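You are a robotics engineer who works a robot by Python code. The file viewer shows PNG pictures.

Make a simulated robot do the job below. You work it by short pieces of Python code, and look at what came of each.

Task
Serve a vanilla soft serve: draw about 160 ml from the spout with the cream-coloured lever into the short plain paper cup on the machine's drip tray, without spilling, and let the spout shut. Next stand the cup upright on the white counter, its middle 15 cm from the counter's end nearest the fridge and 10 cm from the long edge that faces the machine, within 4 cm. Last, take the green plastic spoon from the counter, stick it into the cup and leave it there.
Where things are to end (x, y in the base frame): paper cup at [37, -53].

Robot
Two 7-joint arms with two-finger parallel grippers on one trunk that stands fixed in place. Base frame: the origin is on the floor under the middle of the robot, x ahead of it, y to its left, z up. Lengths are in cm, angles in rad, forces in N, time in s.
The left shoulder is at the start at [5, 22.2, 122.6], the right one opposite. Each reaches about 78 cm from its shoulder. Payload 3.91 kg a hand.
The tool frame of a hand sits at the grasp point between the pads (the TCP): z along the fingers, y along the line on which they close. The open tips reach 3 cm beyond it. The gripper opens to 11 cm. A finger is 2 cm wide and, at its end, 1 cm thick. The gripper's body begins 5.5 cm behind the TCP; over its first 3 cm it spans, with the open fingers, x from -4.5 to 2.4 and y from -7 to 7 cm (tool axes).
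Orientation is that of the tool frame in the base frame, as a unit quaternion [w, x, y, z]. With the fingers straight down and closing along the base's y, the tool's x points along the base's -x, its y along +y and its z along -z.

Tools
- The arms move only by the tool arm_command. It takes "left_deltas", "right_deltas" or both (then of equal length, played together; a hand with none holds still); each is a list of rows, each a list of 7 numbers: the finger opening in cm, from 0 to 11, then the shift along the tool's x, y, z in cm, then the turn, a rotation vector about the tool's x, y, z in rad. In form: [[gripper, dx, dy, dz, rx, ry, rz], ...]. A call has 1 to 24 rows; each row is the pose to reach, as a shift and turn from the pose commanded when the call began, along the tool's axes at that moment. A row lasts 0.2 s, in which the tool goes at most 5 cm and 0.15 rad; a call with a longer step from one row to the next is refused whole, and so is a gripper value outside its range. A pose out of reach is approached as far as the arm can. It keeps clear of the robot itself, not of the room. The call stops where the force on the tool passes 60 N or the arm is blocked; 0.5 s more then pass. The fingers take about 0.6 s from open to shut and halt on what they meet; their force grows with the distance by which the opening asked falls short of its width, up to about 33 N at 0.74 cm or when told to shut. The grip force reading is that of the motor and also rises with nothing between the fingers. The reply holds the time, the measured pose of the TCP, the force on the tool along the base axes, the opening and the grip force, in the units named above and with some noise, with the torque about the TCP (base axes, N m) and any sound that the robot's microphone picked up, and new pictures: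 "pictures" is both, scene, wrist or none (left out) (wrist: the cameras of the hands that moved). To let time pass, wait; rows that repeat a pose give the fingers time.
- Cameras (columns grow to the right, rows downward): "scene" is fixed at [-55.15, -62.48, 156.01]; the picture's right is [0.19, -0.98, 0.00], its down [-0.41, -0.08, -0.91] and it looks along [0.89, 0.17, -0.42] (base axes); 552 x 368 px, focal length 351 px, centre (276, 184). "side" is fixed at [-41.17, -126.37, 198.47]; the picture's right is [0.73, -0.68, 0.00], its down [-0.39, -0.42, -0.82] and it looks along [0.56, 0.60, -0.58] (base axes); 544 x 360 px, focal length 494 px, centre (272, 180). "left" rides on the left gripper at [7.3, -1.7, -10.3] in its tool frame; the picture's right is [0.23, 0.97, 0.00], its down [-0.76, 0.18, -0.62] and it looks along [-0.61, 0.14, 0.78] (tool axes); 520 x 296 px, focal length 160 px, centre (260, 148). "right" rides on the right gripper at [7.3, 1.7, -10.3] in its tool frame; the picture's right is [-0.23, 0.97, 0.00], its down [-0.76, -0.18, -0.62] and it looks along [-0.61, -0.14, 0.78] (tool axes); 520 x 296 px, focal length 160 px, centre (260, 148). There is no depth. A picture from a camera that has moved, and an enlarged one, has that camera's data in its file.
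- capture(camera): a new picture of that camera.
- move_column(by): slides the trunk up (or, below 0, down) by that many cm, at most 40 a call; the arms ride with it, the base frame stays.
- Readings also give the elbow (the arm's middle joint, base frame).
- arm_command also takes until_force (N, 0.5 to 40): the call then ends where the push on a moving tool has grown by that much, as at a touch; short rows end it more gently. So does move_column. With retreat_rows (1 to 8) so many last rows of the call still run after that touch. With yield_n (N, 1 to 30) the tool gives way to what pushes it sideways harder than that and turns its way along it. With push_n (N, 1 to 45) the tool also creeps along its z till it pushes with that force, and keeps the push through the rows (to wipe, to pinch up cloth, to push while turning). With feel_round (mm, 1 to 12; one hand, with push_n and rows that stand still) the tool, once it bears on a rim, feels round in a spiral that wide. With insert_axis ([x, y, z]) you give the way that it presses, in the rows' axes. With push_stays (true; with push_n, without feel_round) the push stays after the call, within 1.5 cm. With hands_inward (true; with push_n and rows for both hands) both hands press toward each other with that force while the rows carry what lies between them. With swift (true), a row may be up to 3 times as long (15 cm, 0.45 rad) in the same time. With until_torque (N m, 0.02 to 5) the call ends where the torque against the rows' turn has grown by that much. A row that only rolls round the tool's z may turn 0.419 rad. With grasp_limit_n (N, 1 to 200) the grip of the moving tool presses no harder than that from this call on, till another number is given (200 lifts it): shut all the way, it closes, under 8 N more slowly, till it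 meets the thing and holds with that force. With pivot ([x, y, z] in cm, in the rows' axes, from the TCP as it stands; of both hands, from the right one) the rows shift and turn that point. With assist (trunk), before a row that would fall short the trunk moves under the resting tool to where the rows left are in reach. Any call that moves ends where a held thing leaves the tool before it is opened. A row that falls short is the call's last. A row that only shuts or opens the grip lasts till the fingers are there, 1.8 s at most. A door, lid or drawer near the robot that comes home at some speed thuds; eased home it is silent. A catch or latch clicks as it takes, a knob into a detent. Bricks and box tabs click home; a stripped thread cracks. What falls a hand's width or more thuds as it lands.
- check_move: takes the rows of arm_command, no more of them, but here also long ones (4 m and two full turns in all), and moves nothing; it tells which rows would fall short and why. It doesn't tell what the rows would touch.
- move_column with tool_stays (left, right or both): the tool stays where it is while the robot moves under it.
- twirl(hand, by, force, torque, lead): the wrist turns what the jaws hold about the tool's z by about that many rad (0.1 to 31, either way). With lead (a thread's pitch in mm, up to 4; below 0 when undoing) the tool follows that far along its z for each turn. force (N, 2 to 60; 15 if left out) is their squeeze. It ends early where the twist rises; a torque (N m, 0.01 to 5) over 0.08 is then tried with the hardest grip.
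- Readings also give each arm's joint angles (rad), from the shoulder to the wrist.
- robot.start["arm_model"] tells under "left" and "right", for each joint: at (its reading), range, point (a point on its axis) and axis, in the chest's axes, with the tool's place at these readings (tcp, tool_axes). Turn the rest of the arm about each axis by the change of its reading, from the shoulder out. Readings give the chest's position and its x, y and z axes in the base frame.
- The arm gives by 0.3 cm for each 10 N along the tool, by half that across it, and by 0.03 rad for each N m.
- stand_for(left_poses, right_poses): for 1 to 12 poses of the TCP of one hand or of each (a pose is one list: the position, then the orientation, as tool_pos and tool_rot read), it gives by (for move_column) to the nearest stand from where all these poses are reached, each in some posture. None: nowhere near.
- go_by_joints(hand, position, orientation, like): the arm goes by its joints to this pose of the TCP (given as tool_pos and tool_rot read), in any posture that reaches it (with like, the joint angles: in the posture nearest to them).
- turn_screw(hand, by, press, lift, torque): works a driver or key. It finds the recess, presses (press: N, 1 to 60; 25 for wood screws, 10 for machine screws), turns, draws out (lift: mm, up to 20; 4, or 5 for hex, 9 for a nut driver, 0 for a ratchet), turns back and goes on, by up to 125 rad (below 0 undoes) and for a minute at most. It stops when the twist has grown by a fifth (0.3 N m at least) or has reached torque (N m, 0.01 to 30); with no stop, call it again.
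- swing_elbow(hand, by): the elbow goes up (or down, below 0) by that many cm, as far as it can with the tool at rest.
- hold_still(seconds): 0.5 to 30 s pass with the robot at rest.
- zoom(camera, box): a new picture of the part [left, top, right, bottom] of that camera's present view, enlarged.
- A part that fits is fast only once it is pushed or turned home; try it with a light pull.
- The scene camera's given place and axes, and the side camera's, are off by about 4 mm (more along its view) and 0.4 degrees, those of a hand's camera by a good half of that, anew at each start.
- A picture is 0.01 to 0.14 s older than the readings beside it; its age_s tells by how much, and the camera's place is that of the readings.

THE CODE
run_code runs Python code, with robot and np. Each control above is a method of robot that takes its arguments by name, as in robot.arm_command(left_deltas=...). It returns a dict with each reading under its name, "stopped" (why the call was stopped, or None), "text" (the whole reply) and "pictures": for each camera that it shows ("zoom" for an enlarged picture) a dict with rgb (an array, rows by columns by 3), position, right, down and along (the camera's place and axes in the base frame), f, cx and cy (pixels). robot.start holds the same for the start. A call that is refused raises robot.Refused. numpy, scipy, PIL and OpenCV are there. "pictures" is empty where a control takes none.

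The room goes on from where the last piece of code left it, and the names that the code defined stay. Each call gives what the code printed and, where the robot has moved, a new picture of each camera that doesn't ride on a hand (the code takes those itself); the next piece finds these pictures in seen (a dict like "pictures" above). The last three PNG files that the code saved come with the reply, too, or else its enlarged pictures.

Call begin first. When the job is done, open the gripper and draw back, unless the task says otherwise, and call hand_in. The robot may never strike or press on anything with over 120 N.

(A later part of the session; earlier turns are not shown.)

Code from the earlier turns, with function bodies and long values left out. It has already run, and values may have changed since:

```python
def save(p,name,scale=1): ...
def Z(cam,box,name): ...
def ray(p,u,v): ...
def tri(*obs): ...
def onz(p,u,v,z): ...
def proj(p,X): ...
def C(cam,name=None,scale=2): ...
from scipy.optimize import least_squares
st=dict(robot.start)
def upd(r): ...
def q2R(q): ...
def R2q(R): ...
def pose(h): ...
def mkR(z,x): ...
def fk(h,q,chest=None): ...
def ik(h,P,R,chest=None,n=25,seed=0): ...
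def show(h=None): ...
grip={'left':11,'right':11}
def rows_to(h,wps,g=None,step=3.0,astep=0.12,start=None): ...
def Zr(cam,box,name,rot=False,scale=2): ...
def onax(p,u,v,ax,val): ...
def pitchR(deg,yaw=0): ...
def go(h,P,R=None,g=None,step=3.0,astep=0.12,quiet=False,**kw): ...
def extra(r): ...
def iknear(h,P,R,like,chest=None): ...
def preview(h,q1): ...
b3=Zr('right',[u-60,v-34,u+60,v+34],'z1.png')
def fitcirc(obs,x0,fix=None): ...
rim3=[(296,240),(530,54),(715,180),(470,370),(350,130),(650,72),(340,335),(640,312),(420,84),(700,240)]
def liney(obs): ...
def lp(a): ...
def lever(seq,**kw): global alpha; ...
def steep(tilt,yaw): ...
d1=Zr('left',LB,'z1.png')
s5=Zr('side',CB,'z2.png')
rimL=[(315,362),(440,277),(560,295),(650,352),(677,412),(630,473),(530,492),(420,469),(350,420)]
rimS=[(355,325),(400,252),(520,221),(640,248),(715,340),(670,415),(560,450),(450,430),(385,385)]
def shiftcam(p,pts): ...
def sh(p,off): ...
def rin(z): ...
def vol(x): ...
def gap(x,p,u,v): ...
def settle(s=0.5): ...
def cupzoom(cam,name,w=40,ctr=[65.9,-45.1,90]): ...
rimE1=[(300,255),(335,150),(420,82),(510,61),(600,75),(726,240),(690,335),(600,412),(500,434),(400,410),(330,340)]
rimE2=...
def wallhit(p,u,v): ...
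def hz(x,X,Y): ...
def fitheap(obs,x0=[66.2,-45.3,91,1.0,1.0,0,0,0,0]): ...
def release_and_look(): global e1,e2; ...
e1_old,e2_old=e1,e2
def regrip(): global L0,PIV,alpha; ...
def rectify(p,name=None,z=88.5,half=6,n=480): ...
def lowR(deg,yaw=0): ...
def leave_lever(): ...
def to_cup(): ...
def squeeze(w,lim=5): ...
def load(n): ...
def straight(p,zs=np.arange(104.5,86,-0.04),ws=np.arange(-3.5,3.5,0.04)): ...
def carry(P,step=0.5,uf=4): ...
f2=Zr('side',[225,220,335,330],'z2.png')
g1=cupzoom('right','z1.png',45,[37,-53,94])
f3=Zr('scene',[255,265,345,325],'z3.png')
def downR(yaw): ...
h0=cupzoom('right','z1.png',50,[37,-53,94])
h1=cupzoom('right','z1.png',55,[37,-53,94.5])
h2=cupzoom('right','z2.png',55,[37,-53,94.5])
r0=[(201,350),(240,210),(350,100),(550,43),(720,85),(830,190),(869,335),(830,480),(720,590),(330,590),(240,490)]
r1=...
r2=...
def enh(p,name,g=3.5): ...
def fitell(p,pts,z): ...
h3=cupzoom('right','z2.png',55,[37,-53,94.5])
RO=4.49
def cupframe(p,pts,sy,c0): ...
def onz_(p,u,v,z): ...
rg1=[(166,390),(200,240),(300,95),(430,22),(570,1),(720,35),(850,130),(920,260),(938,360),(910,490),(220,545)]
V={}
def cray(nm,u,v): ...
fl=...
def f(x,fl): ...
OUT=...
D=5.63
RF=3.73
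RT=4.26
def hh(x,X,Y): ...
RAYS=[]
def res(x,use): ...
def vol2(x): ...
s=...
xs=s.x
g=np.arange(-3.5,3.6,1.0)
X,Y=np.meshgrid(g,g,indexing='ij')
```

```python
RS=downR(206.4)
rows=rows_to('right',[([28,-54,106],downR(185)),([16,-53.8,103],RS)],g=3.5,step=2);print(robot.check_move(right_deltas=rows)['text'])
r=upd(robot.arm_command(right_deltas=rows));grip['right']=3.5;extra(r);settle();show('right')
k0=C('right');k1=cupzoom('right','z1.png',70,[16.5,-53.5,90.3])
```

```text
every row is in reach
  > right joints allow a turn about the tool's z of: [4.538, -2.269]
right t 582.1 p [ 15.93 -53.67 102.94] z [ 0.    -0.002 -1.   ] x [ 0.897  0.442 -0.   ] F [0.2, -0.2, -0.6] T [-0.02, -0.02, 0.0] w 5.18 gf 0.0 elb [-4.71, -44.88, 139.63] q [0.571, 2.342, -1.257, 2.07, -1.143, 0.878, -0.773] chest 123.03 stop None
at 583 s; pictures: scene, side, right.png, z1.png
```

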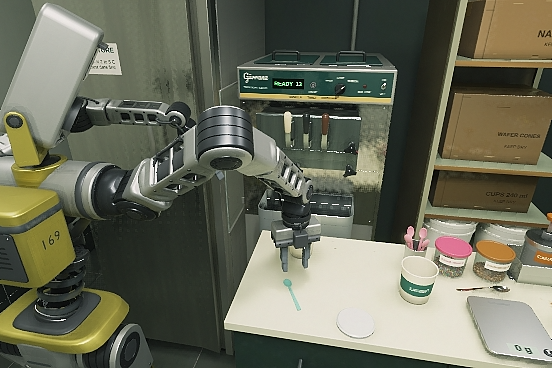

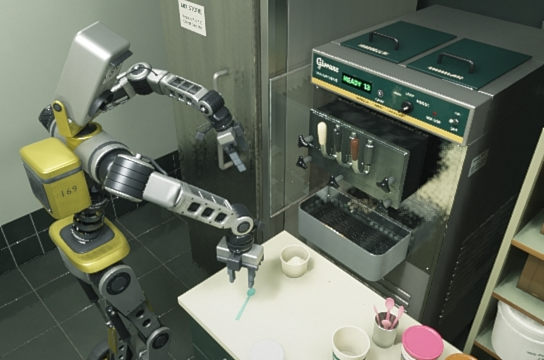

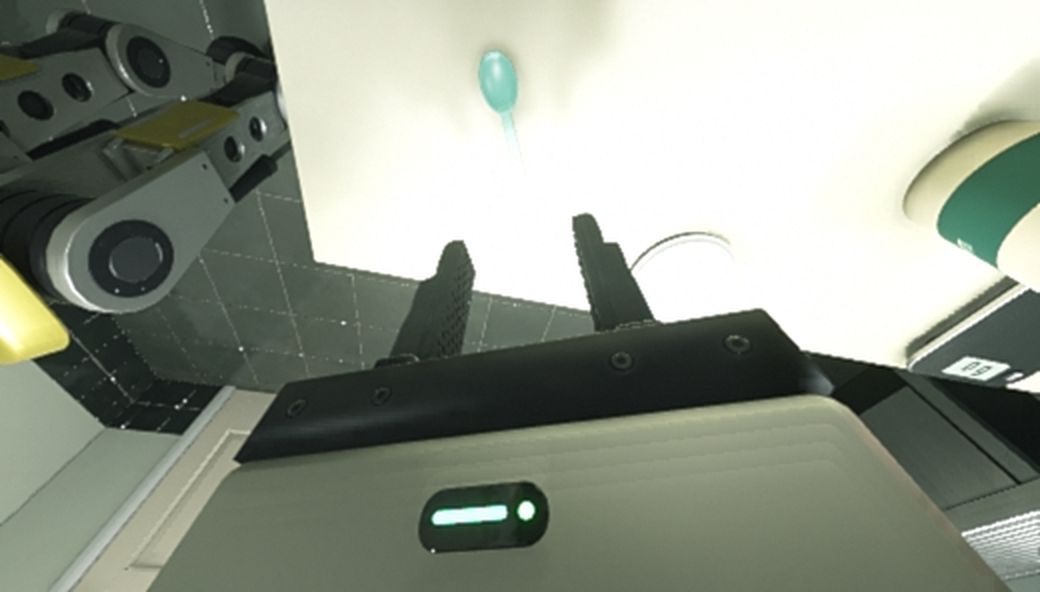

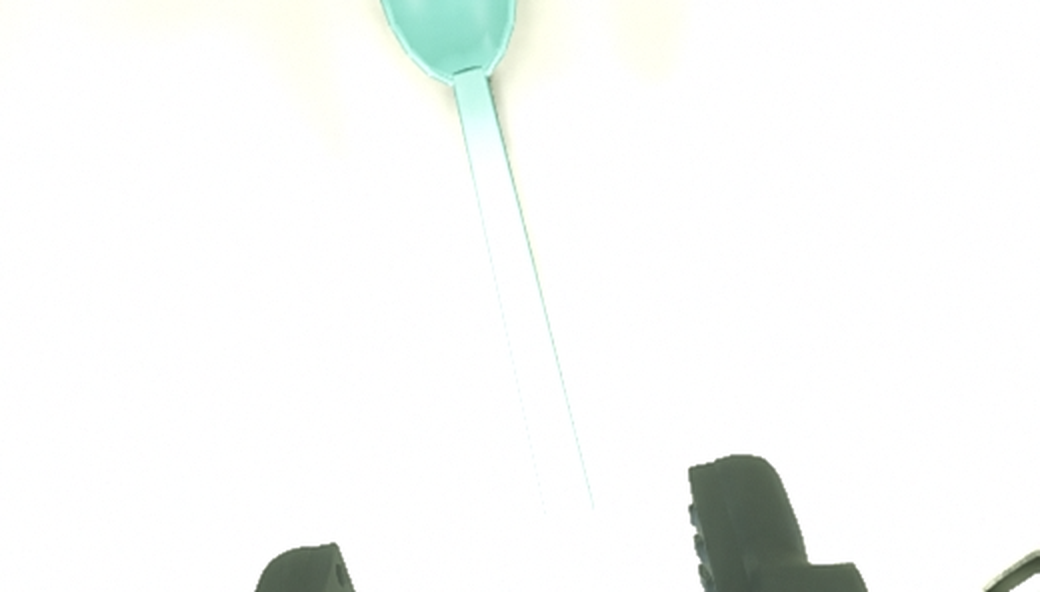

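```python
print('neck',tri((k1,472/2,76/2),(f2,341/2,502/2),(f3,421/2,266/2)))
print('end',tri((k1,570/2,516/2),(f2,263/2,652/2),(f3,542/2,548/2)))
print('tip',tri((k0,495/2,52/2),(f2,371/2,447/2),(f3,384/2,171/2)))
for z in (90.3,90.6):
    print(z,'L',onz(k1,455/2,90/2,z),onz(k1,545/2,512/2,z),'R',onz(k1,490/2,82/2,z),onz(k1,594/2,508/2,z),'tip',onz(k0,495/2,52/2,z))
```

```text
neck (array([ 19.68, -51.79,  90.07]), [0.17, 0.43, 0.38])
end (array([ 12.02, -55.56,  89.87]), [0.1, 0.35, 0.36])
tip (array([ 22.51, -50.51,  90.31]), [0.2, 0.36, 0.35])
90.3 L [ 19.58 -51.65  90.3 ] [ 12.27 -55.03  90.3 ] R [ 19.83 -52.2   90.3 ] [ 12.6  -56.01  90.3 ] tip [ 22.64 -50.66  90.3 ]
90.6 L [ 19.63 -51.65  90.6 ] [ 12.42 -54.99  90.6 ] R [ 19.88 -52.2   90.6 ] [ 12.74 -55.96  90.6 ] tip [ 22.65 -50.68  90.6 ]
at 583 s; pictures: none, as the robot has not moved
```

```python
SP=np.array([13.7,-54.88,0])
r=upd(robot.arm_command(right_deltas=[[3.0,0,0,0,0,0,0]]*3,grasp_limit_n=200));grip['right']=3.0
go('right',SP+[0,0,95],RS,step=1.5,quiet=True);settle();show('right')
go('right',SP+[0,0,93.6],RS,step=0.4,until_force=3,quiet=True);settle();show('right')
for i in range(10):
    r=settle(0.6);fz=r['right_mean force'][2];print(pose('right')[0],fz)
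    if fz>1.0: break
    r=upd(robot.arm_command(right_deltas=[[3.0,0,0,0.1,0,0,0]]*2))
k0=C('right');f3=Zr('scene',[255,265,345,325],'z3.png')
```

```text
> right joints allow a turn about the tool's z of: [5.76, -2.269]
right t 585.8 p [ 13.77 -54.77  94.85] z [ 0.    -0.002 -1.   ] x [ 0.897  0.442 -0.   ] F [-0.6, 0.7, -1.0] T [0.0, -0.01, 0.04] w 3.02 gf 0.2 elb [-2.89, -47.87, 136.3] q [0.529, 2.189, -1.47, 2.005, -1.267, 0.642, -0.759] chest 123.03 stop None
  > right joints allow a turn about the tool's z of: [5.76, -2.269]
right t 587.5 p [ 13.76 -55.04  93.77] z [-0.     0.002 -1.   ] x [0.894 0.448 0.   ] F [1.3, -0.5, -1.0] T [-0.03, 0.02, -0.02] w 3.02 gf 0.1 elb [-2.24, -48.12, 135.92] q [0.524, 2.152, -1.489, 1.979, -1.274, 0.621, -0.766] chest 123.03 stop None
[ 13.76 -55.04  93.78] 0.1
[ 13.71 -54.98  93.73] 0.03
[ 13.73 -54.91  93.6 ] -0.29
[ 13.74 -54.91  93.61] -0.3
[ 13.79 -55.02  93.51] 0.9
[ 13.78 -55.02  93.49] 4.71
at 594 s; pictures: scene, side, right.png, z3.png
```

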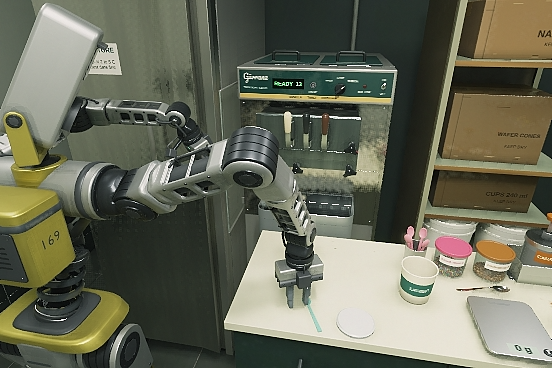

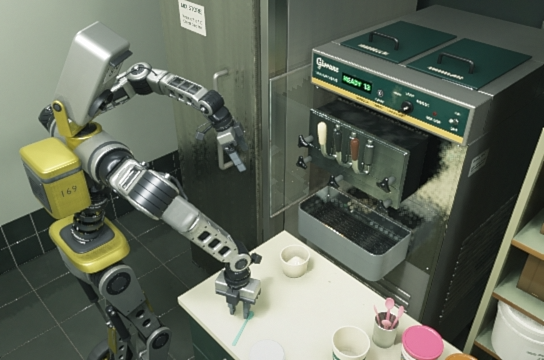

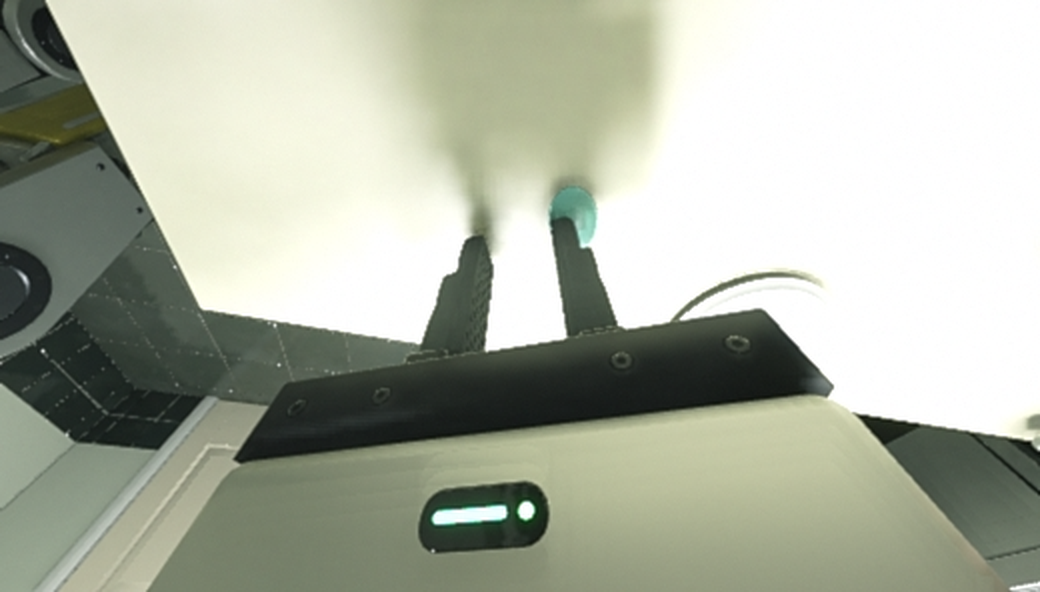

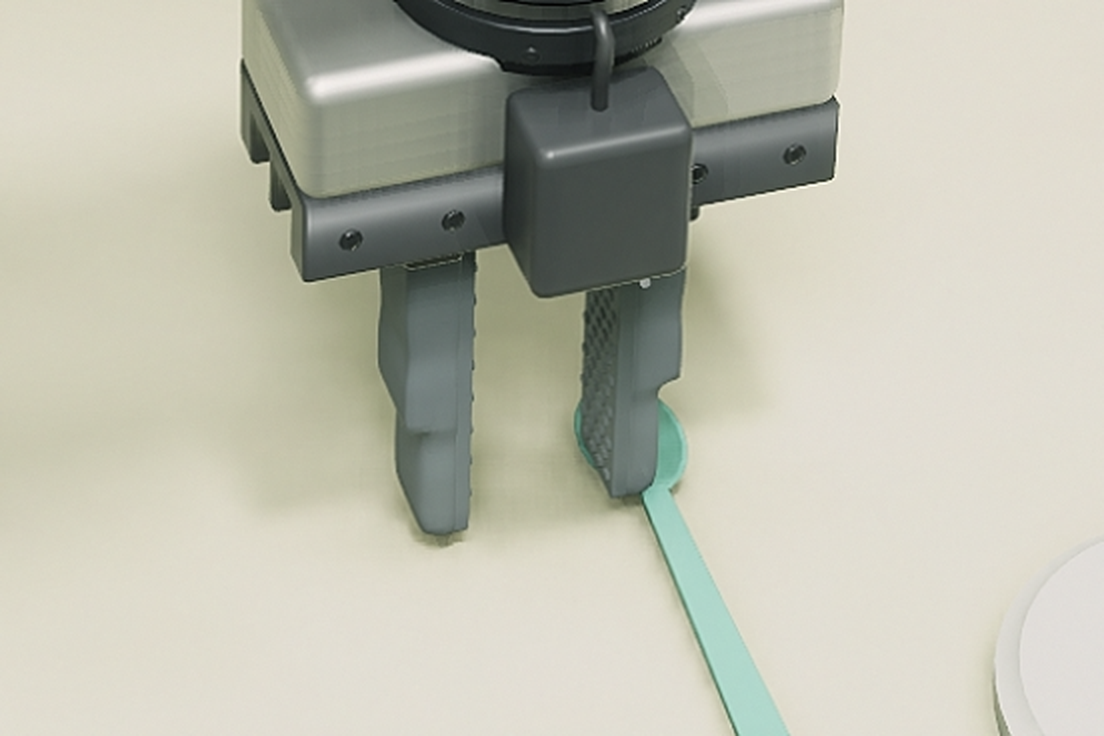

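```python
p=pose('right')[0]
go('right',p+[0,0,1.5],RS,step=0.3,quiet=True);go('right',p+[0,0,8],RS,step=1.2,quiet=True);settle();show('right')
k0=C('right');f3=Zr('scene',[262,285,362,352],'z3.png');f2=Zr('side',[195,290,295,357],'z2.png')
```

```text
> right joints allow a turn about the tool's z of: [5.76, -2.269]
  > right joints allow a turn about the tool's z of: [5.061, -2.269]
right t 597.3 p [ 13.74 -54.82 101.57] z [-0.     0.002 -1.   ] x [0.895 0.446 0.   ] F [0.3, -0.2, -0.6] T [0.0, -0.01, 0.03] w 2.96 gf 0.0 elb [-5.54, -44.96, 139.26] q [0.599, 2.346, -1.365, 2.04, -1.138, 0.833, -0.866] chest 123.08 stop None
at 597 s; pictures: scene, side, right.png, z3.png, z2.png
```

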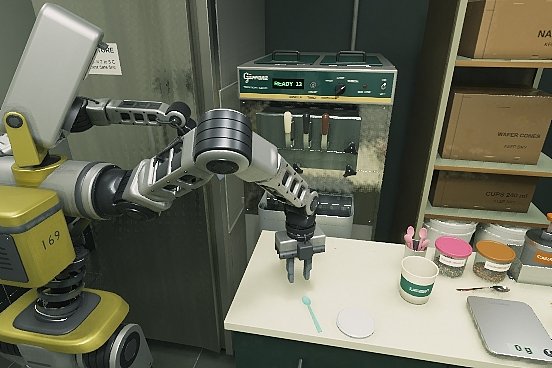

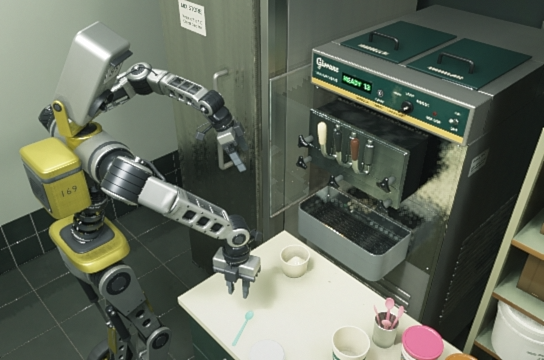

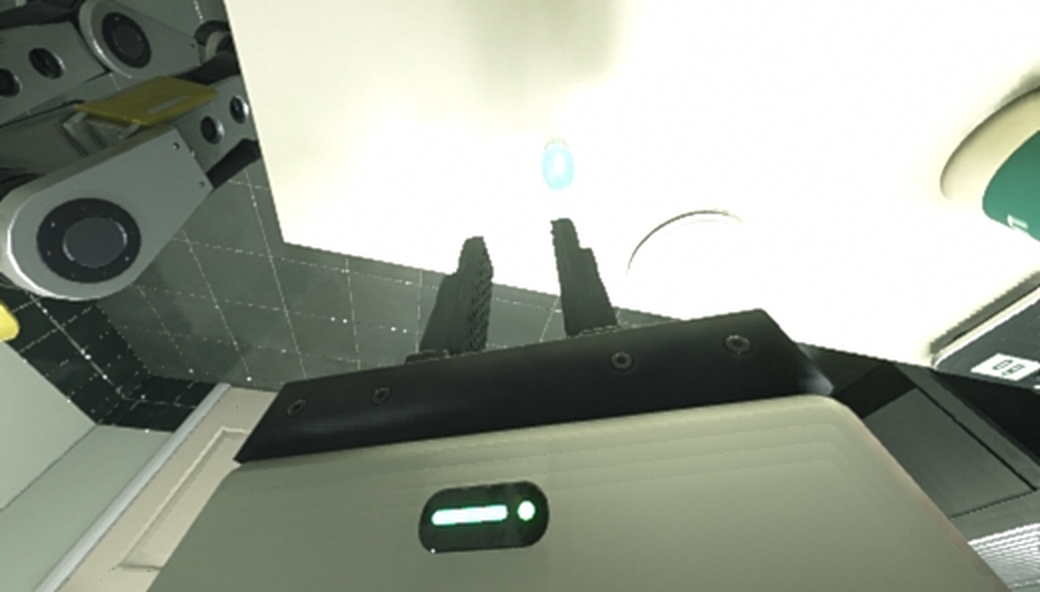

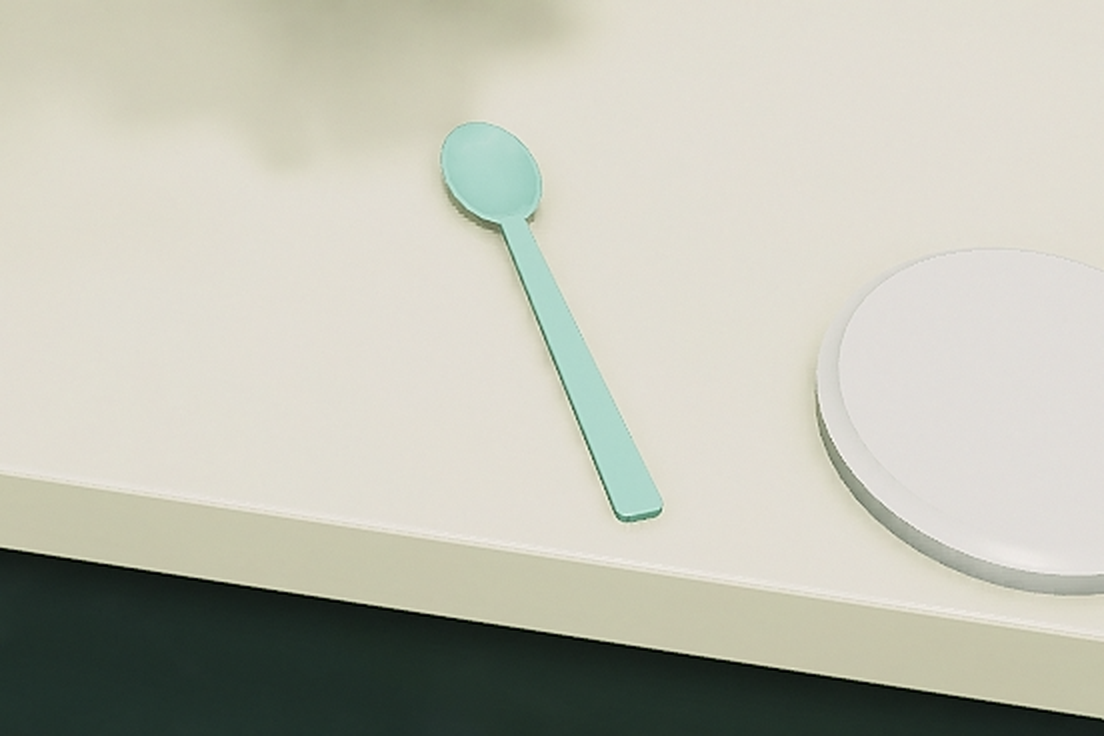

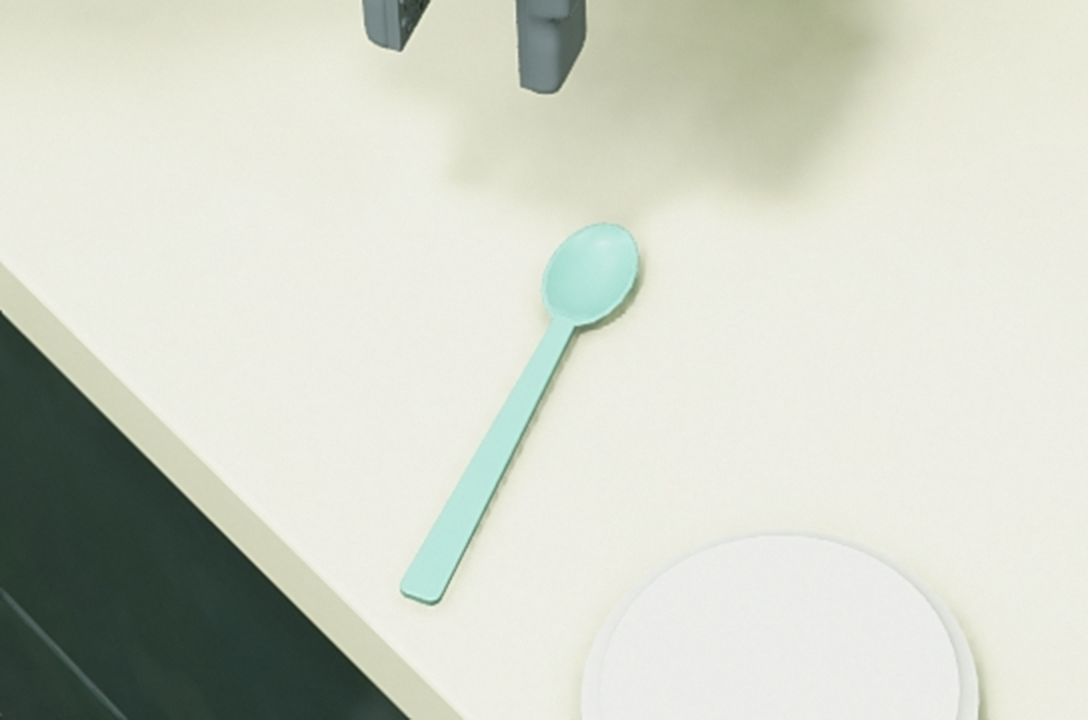

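```python
print('side end',onz(f2,421/2,596/2,90.2),'neck',onz(f2,564/2,321/2,90.3),'tip',onz(f2,615/2,225/2,90.5))
print('end',tri((f2,421/2,596/2),(f3,639/2,511/2)),'neck',tri((f2,564/2,321/2),(f3,513/2,221/2)))
sh_=onz(f2,421/2,596/2,90.2)-np.array([11.44,-56.1,90.2]);print(sh_)
SP2=np.array([12.4,-55.5,0])+sh_*[1,1,0]+1.5*np.array([np.cos(.458),np.sin(.458),0]);print(SP2)
rows=rows_to('right',[(SP2+[0,0,99],RS),(SP2+[0,0,93],RS)]);print(robot.check_move(right_deltas=rows)['text'])
go('right',SP2+[0,0,99],RS,step=1.5,quiet=True);go('right',SP2+[0,0,95.5],RS,step=0.8,quiet=True);settle();show('right')
k0=C('right');k1=cupzoom('right','z1.png',70,SP2+[2,1,90.3]);f3=Zr('scene',[262,285,362,352],'z3.png')
```

```text
side end [  5.59 -61.74  90.2 ] neck [ 13.34 -57.96  90.3 ] tip [ 16.17 -56.67  90.5 ]
end (array([  6.02, -61.25,  89.91]), [0.36, 0.36]) neck (array([ 13.59, -57.69,  90.35]), [0.31, 0.31])
[-5.85 -5.64  0.  ]
[  7.8954079  -60.47676733   0.        ]
every row is in reach
  > right joints allow a turn about the tool's z of: [5.76, -1.92]
  > right joints allow a turn about the tool's z of: [5.76, -1.92]
right t 600.8 p [  7.81 -60.45  95.45] z [-0.     0.002 -1.   ] x [0.895 0.446 0.   ] F [-0.2, -0.4, 0.2] T [0.01, 0.04, 0.0] w 2.96 gf 0.2 elb [-6.39, -46.83, 135.55] q [0.723, 2.239, -1.689, 1.81, -1.101, 0.719, -1.145] chest 123.08 stop None
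at 601 s; pictures: scene, side, right.png, z1.png, z3.png
```

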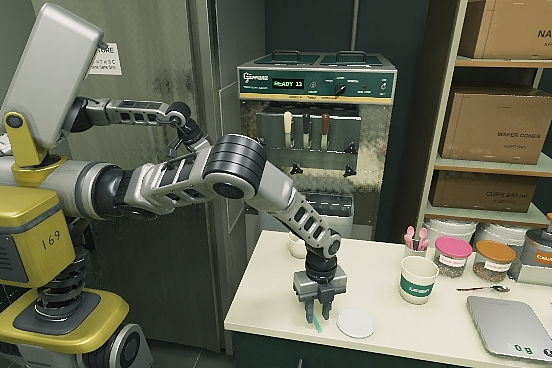

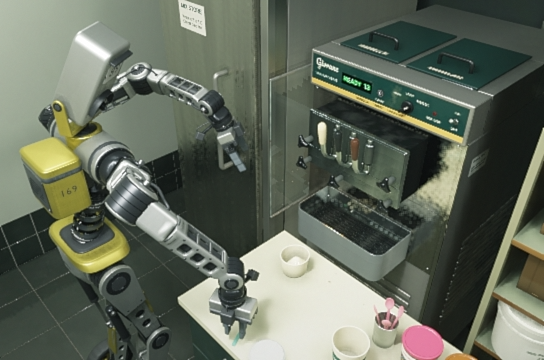

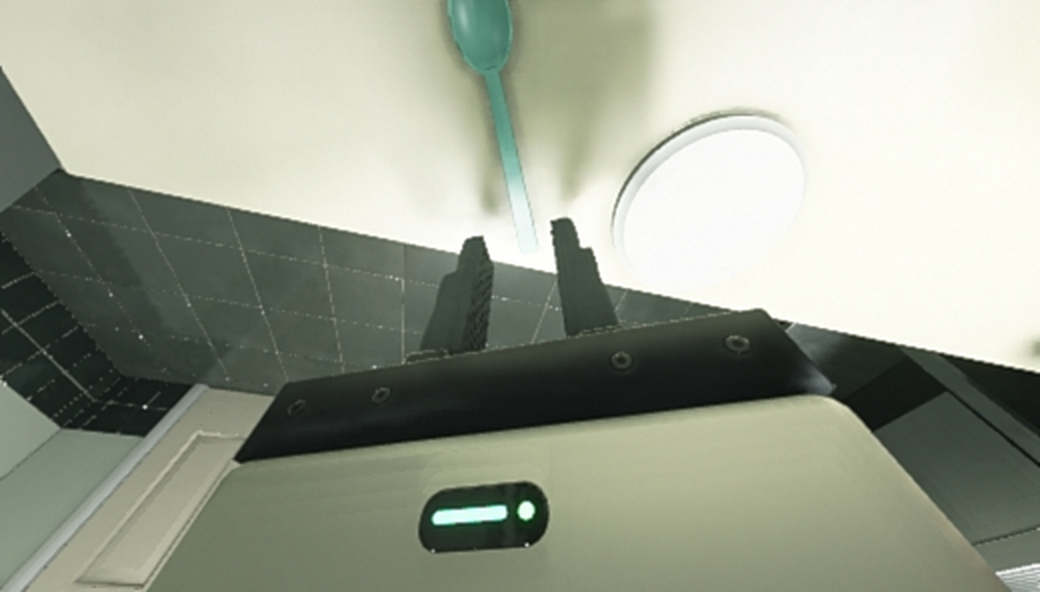

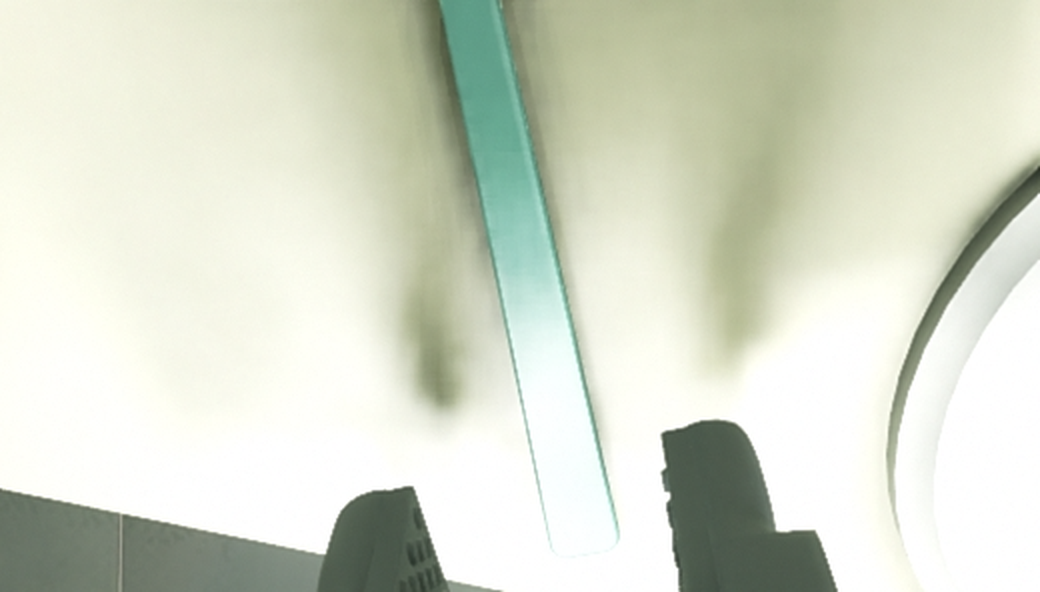

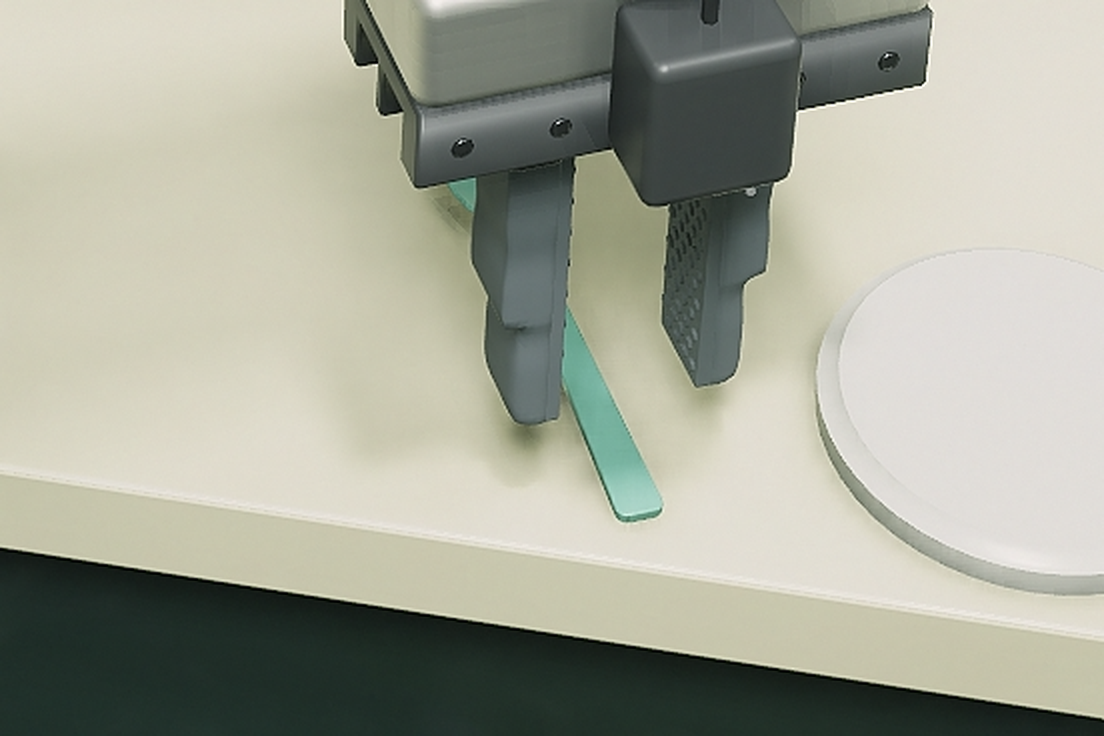

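```python
e_=onz(k1,586/2,552/2,90.25);n_=onz(k1,472/2,10/2,90.4);print('end',e_,'mid',n_,'in tool',pose('right')[1].T@(e_-pose('right')[0]),pose('right')[1].T@(n_-pose('right')[0]))
u_=(n_-e_)[:2];u_/=np.linalg.norm(u_);print(np.degrees(np.arctan2(u_[1],u_[0])))
SP3=np.r_[e_[:2]+1.6*u_,0];print(SP3)
go('right',SP3+[0,0,93.5],RS,step=0.4,until_force=3,quiet=True);settle();show('right')
for i in range(10):
    r=settle(0.6);fz=r['right_mean force'][2];print(pose('right')[0],fz)
    if fz>1.0: break
    r=upd(robot.arm_command(right_deltas=[[3.0,0,0,0.1,0,0,0]]*2))
r=upd(robot.arm_command(right_deltas=[[3.0,0,0,-0.12,0,0,0]]*2));r=settle(1);print(pose('right')[0],r['right_mean force'])
k0=C('right');f3=Zr('scene',[282,300,352,347],'z3.png')
```

```text
end [  6.37 -61.28  90.25] mid [ 12.92 -58.25  90.4 ] in tool [-1.66141129  0.11075627  5.19903314] [5.55250171 0.3198508  5.05193232]
24.82504494173605
[  7.82215047 -60.60824184   0.        ]
  > right joints allow a turn about the tool's z of: [5.76, -1.92]
right t 602.7 p [  7.91 -60.53  93.61] z [-0.004  0.001 -1.   ] x [ 0.897  0.442 -0.003] F [-0.2, -0.7, 0.7] T [0.02, -0.01, 0.03] w 2.96 gf 0.0 elb [-5.52, -47.64, 134.61] q [0.714, 2.189, -1.724, 1.789, -1.117, 0.667, -1.121] chest 123.08 stop None
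[  7.91 -60.53  93.62] 0.21
[  7.83 -60.73  93.54] 0.07
[  7.74 -60.66  93.29] -0.16
[  7.81 -60.62  93.2 ] 0.12
[  7.65 -60.63  93.13] 0.05
[  7.88 -60.72  93.1 ] 0.23
[  7.89 -60.72  93.09] 2.61
[  7.89 -60.72  93.09] [-0.17, 0.02, -0.12]
at 612 s; pictures: scene, side, right.png, z3.png
```

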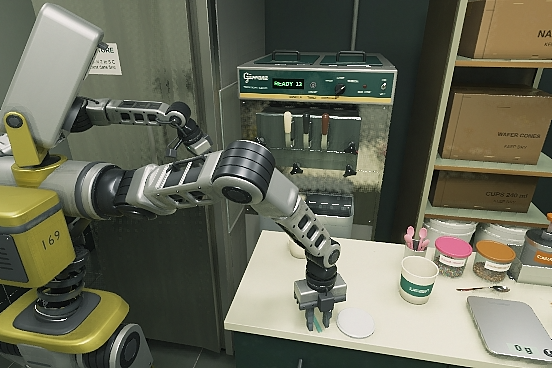

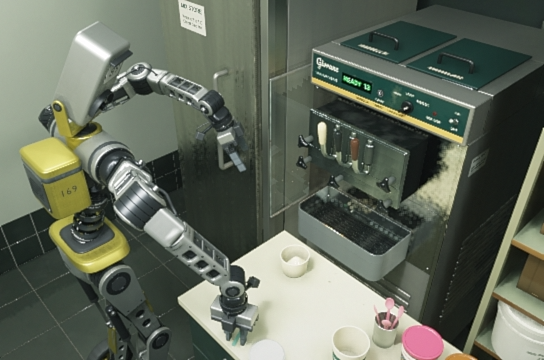

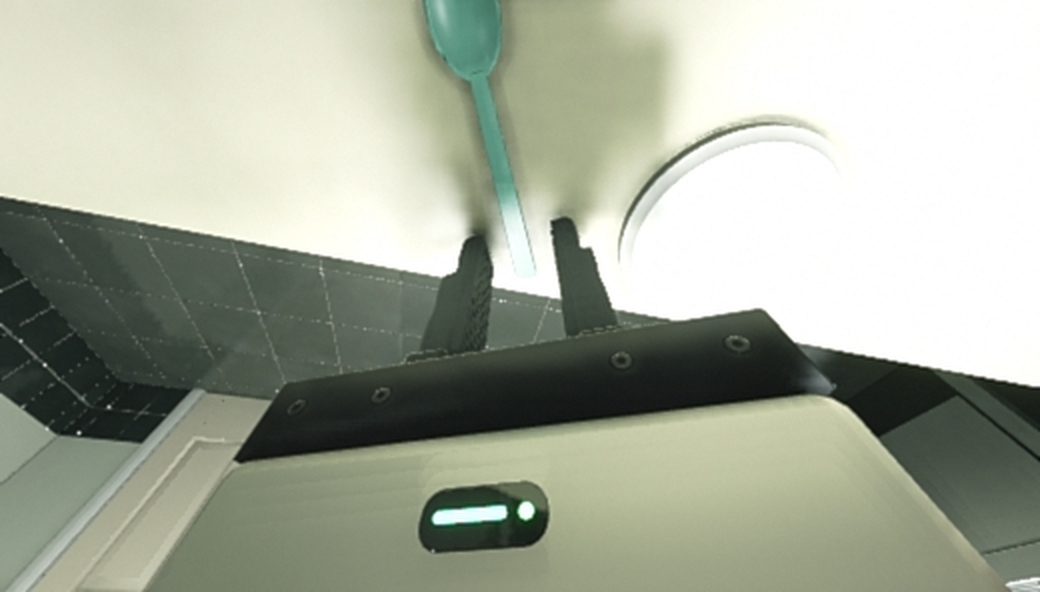

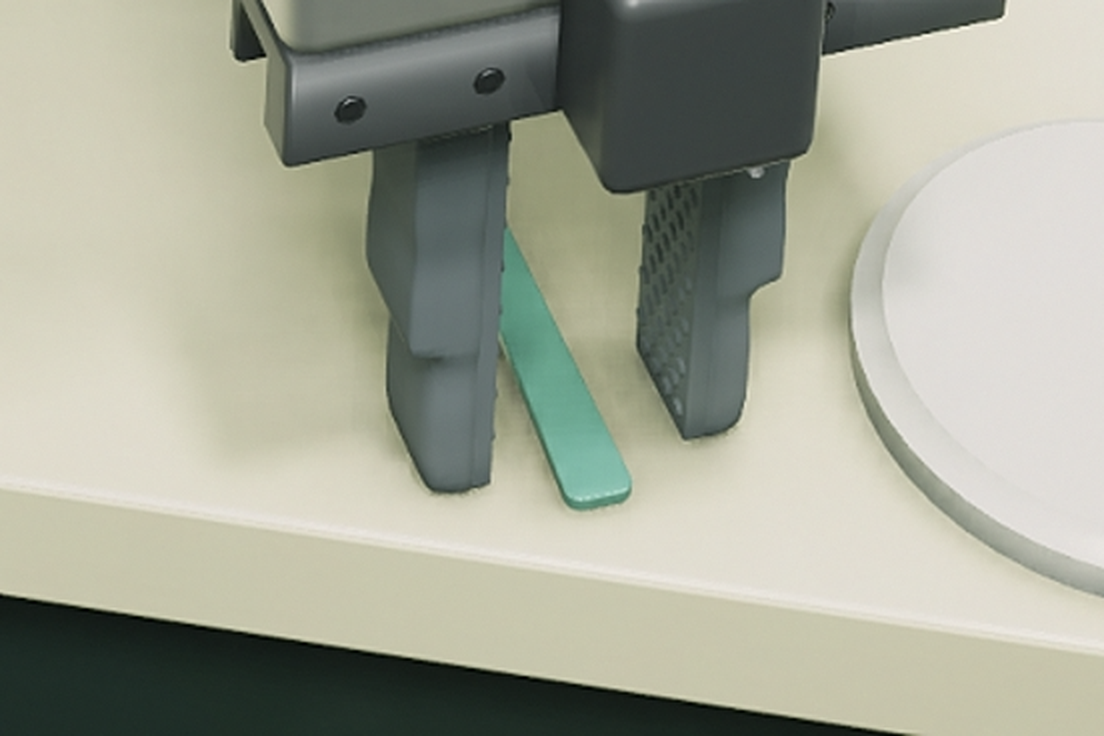

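```python
r=upd(robot.arm_command(right_deltas=[[2.0,0,0,0,0,0,0]]*2,grasp_limit_n=14))
r=upd(robot.arm_command(right_deltas=[[0,0,0,0,0,0,0]]*4,grasp_limit_n=14));grip['right']=0;extra(r);settle(1);show('right')
assert 0.5<st['right_gripper_width']<1.3
p=pose('right')[0]
go('right',p+[0,0,1.0],RS,step=0.25,quiet=True);go('right',p+[3,1.5,5],RS,step=1,quiet=True);settle();show('right')
k0=C('right');f3=Zr('scene',[265,262,365,329],'z3.png');f2=Zr('side',[195,280,295,347],'z2.png')
```

```text
> right joints allow a turn about the tool's z of: [5.76, -1.92]
right t 615.7 p [  7.89 -60.71  93.1 ] z [-0.004  0.001 -1.   ] x [ 0.897  0.442 -0.003] F [0.2, -0.3, 0.0] T [-0.03, -0.02, 0.01] w 0.97 gf 16.9 elb [-5.19, -47.69, 134.34] q [0.716, 2.173, -1.738, 1.778, -1.115, 0.654, -1.122] chest 123.08 stop None
  > right joints allow a turn about the tool's z of: [5.76, -1.92]
  > right joints allow a turn about the tool's z of: [5.76, -2.094]
right t 619.1 p [ 10.82 -59.28  98.12] z [ 0.004  0.001 -1.   ] x [0.893 0.449 0.004] F [0.2, -0.8, 0.8] T [-0.03, 0.01, 0.01] w 0.97 gf 17.3 elb [-6.38, -46.29, 136.65] q [0.688, 2.267, -1.55, 1.869, -1.131, 0.792, -1.038] chest 123.02 stop None
at 619 s; pictures: scene, side, right.png, z3.png, z2.png
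```

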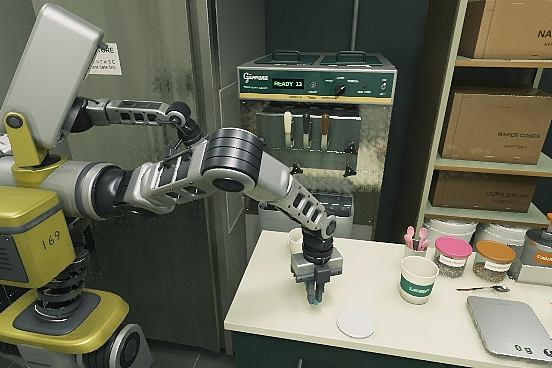

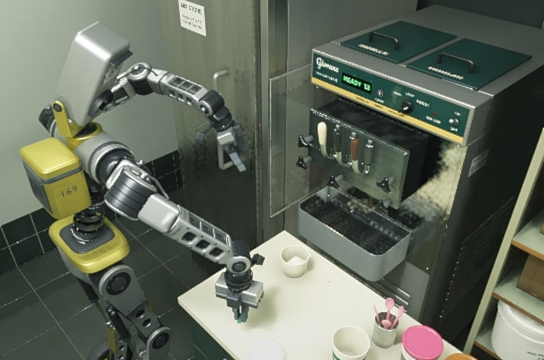

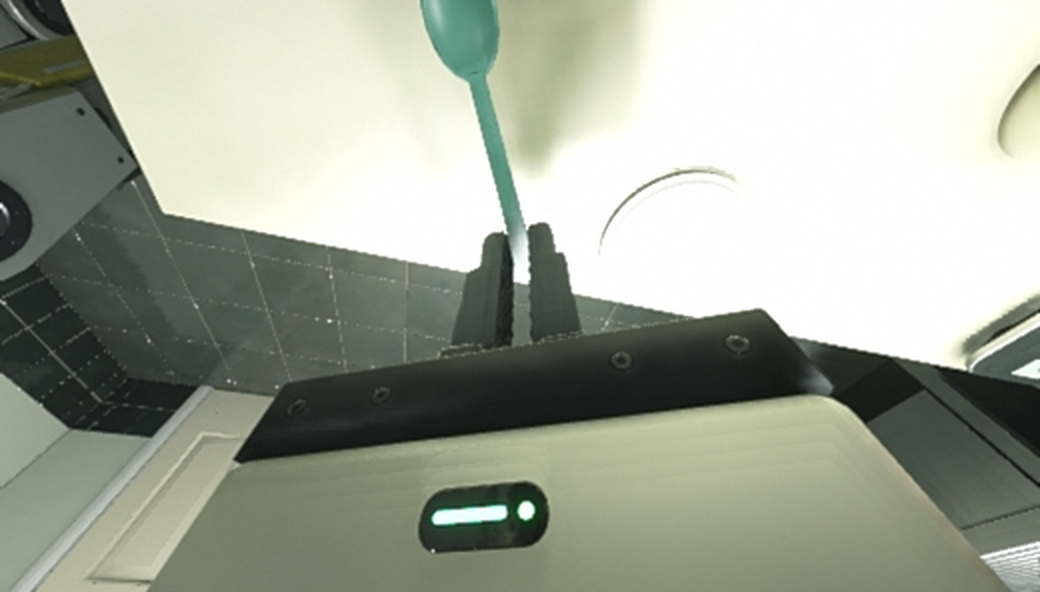

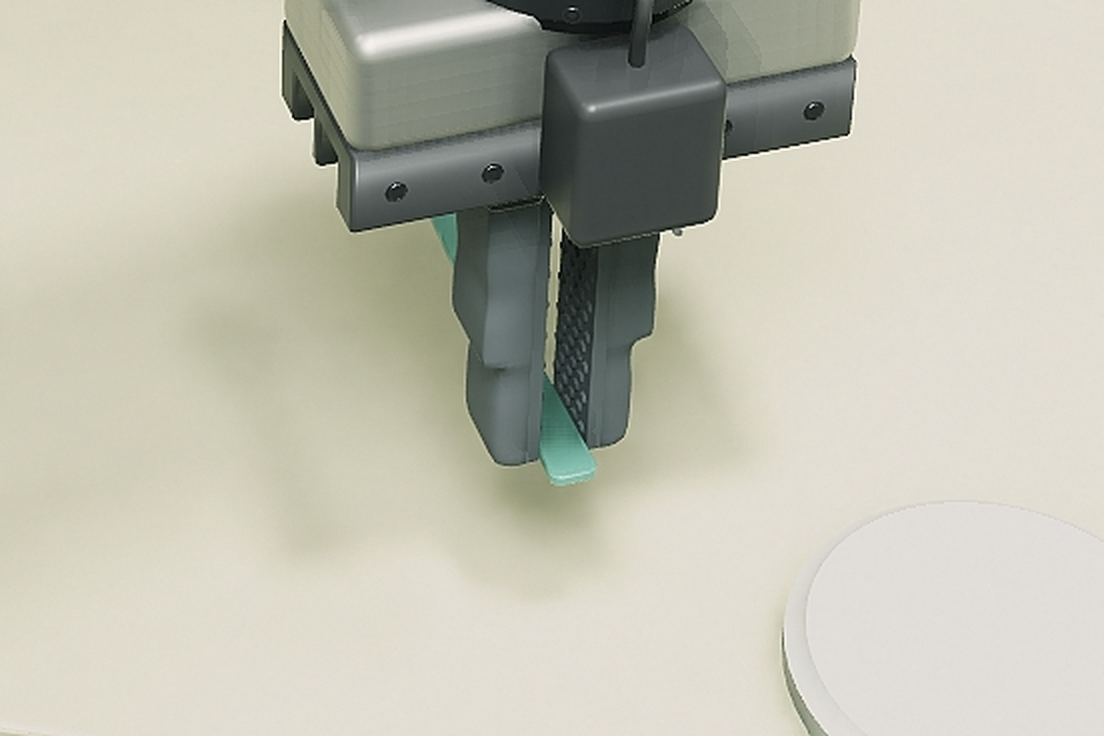

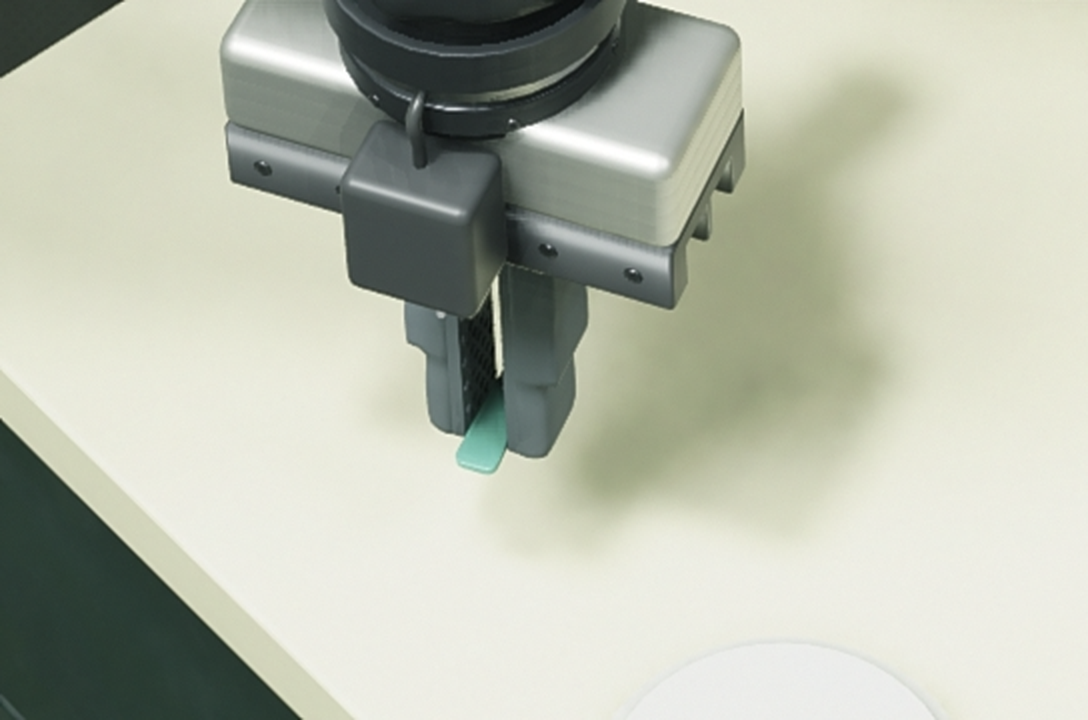

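```python
go('right',[24,-56,106],RS,step=2,quiet=True);settle();show('right')
RI=lowR(25)
cands={'yaw first':[([27,-56,107],downR(110)),([32,-55,109],steep(25,10)),([39,-53,111],RI)],
'mixed':[([29,-56,108],steep(15,130)),([35,-54,110],steep(40,50)),([39,-53,111],RI)]}
for k,w in cands.items():
    rows=rows_to('right',w,step=6,astep=0.22);print(k,len(rows),robot.check_move(right_deltas=rows[:24])['text'])
```

```text
> right joints allow a turn about the tool's z of: [4.363, -2.269]
right t 621.6 p [ 23.94 -55.87 105.91] z [ 0.004 -0.001 -1.   ] x [0.899 0.439 0.003] F [0.4, 0.3, -0.4] T [0.03, 0.01, 0.0] w 0.97 gf 16.7 elb [-1.07, -47.96, 136.77] q [0.494, 2.157, -0.953, 1.841, -1.129, 1.11, -0.696] chest 123.02 stop None
yaw first 21 right hand would fall short: row 16, 17, 18, 19, 20, 21 (row 16: joint 7 at its end (1 is at the shoulder); short by 0.0 cm and 0.593 rad; another posture of the arm reaches the last pose; with assist the robot looks for a place from which the rows are in reach)
mixed 19 every row is in reach
at 622 s; pictures: scene, side
```

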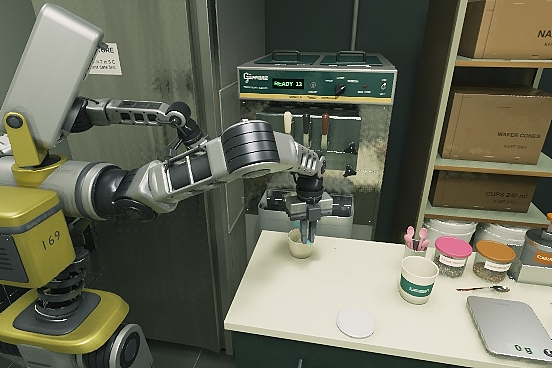

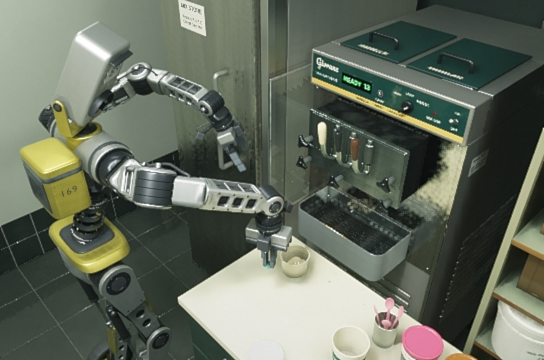

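```python
for P,R in cands['mixed']:
    r=go('right',P,R,step=2,astep=0.1,quiet=True)
    if r['stopped'] or 'out of reach' in r['text']: break
settle();show('right')
k0=C('right');f3=Zr('scene',[250,190,360,263],'z3.png');f2=Zr('side',[235,200,355,280],'z2.png')
```

```text
> right joints allow a turn about the tool's z of: [2.967, -3.665]
  > right joints allow a turn about the tool's z of: [2.269, -4.712]
  > right joints allow a turn about the tool's z of: [2.618, -5.934]
right t 631.1 p [ 38.92 -53.02 111.04] z [ 0.907  0.004 -0.421] x [-0.421 -0.007 -0.907] F [0.5, -0.3, 0.2] T [0.02, -0.03, 0.02] w 0.97 gf 16.7 elb [-4.25, -49.71, 131.24] q [0.885, 2.061, -1.311, 1.984, 0.307, 0.068, 1.379] chest 123.02 stop None
at 631 s; pictures: scene, side, right.png, z3.png, z2.png
```

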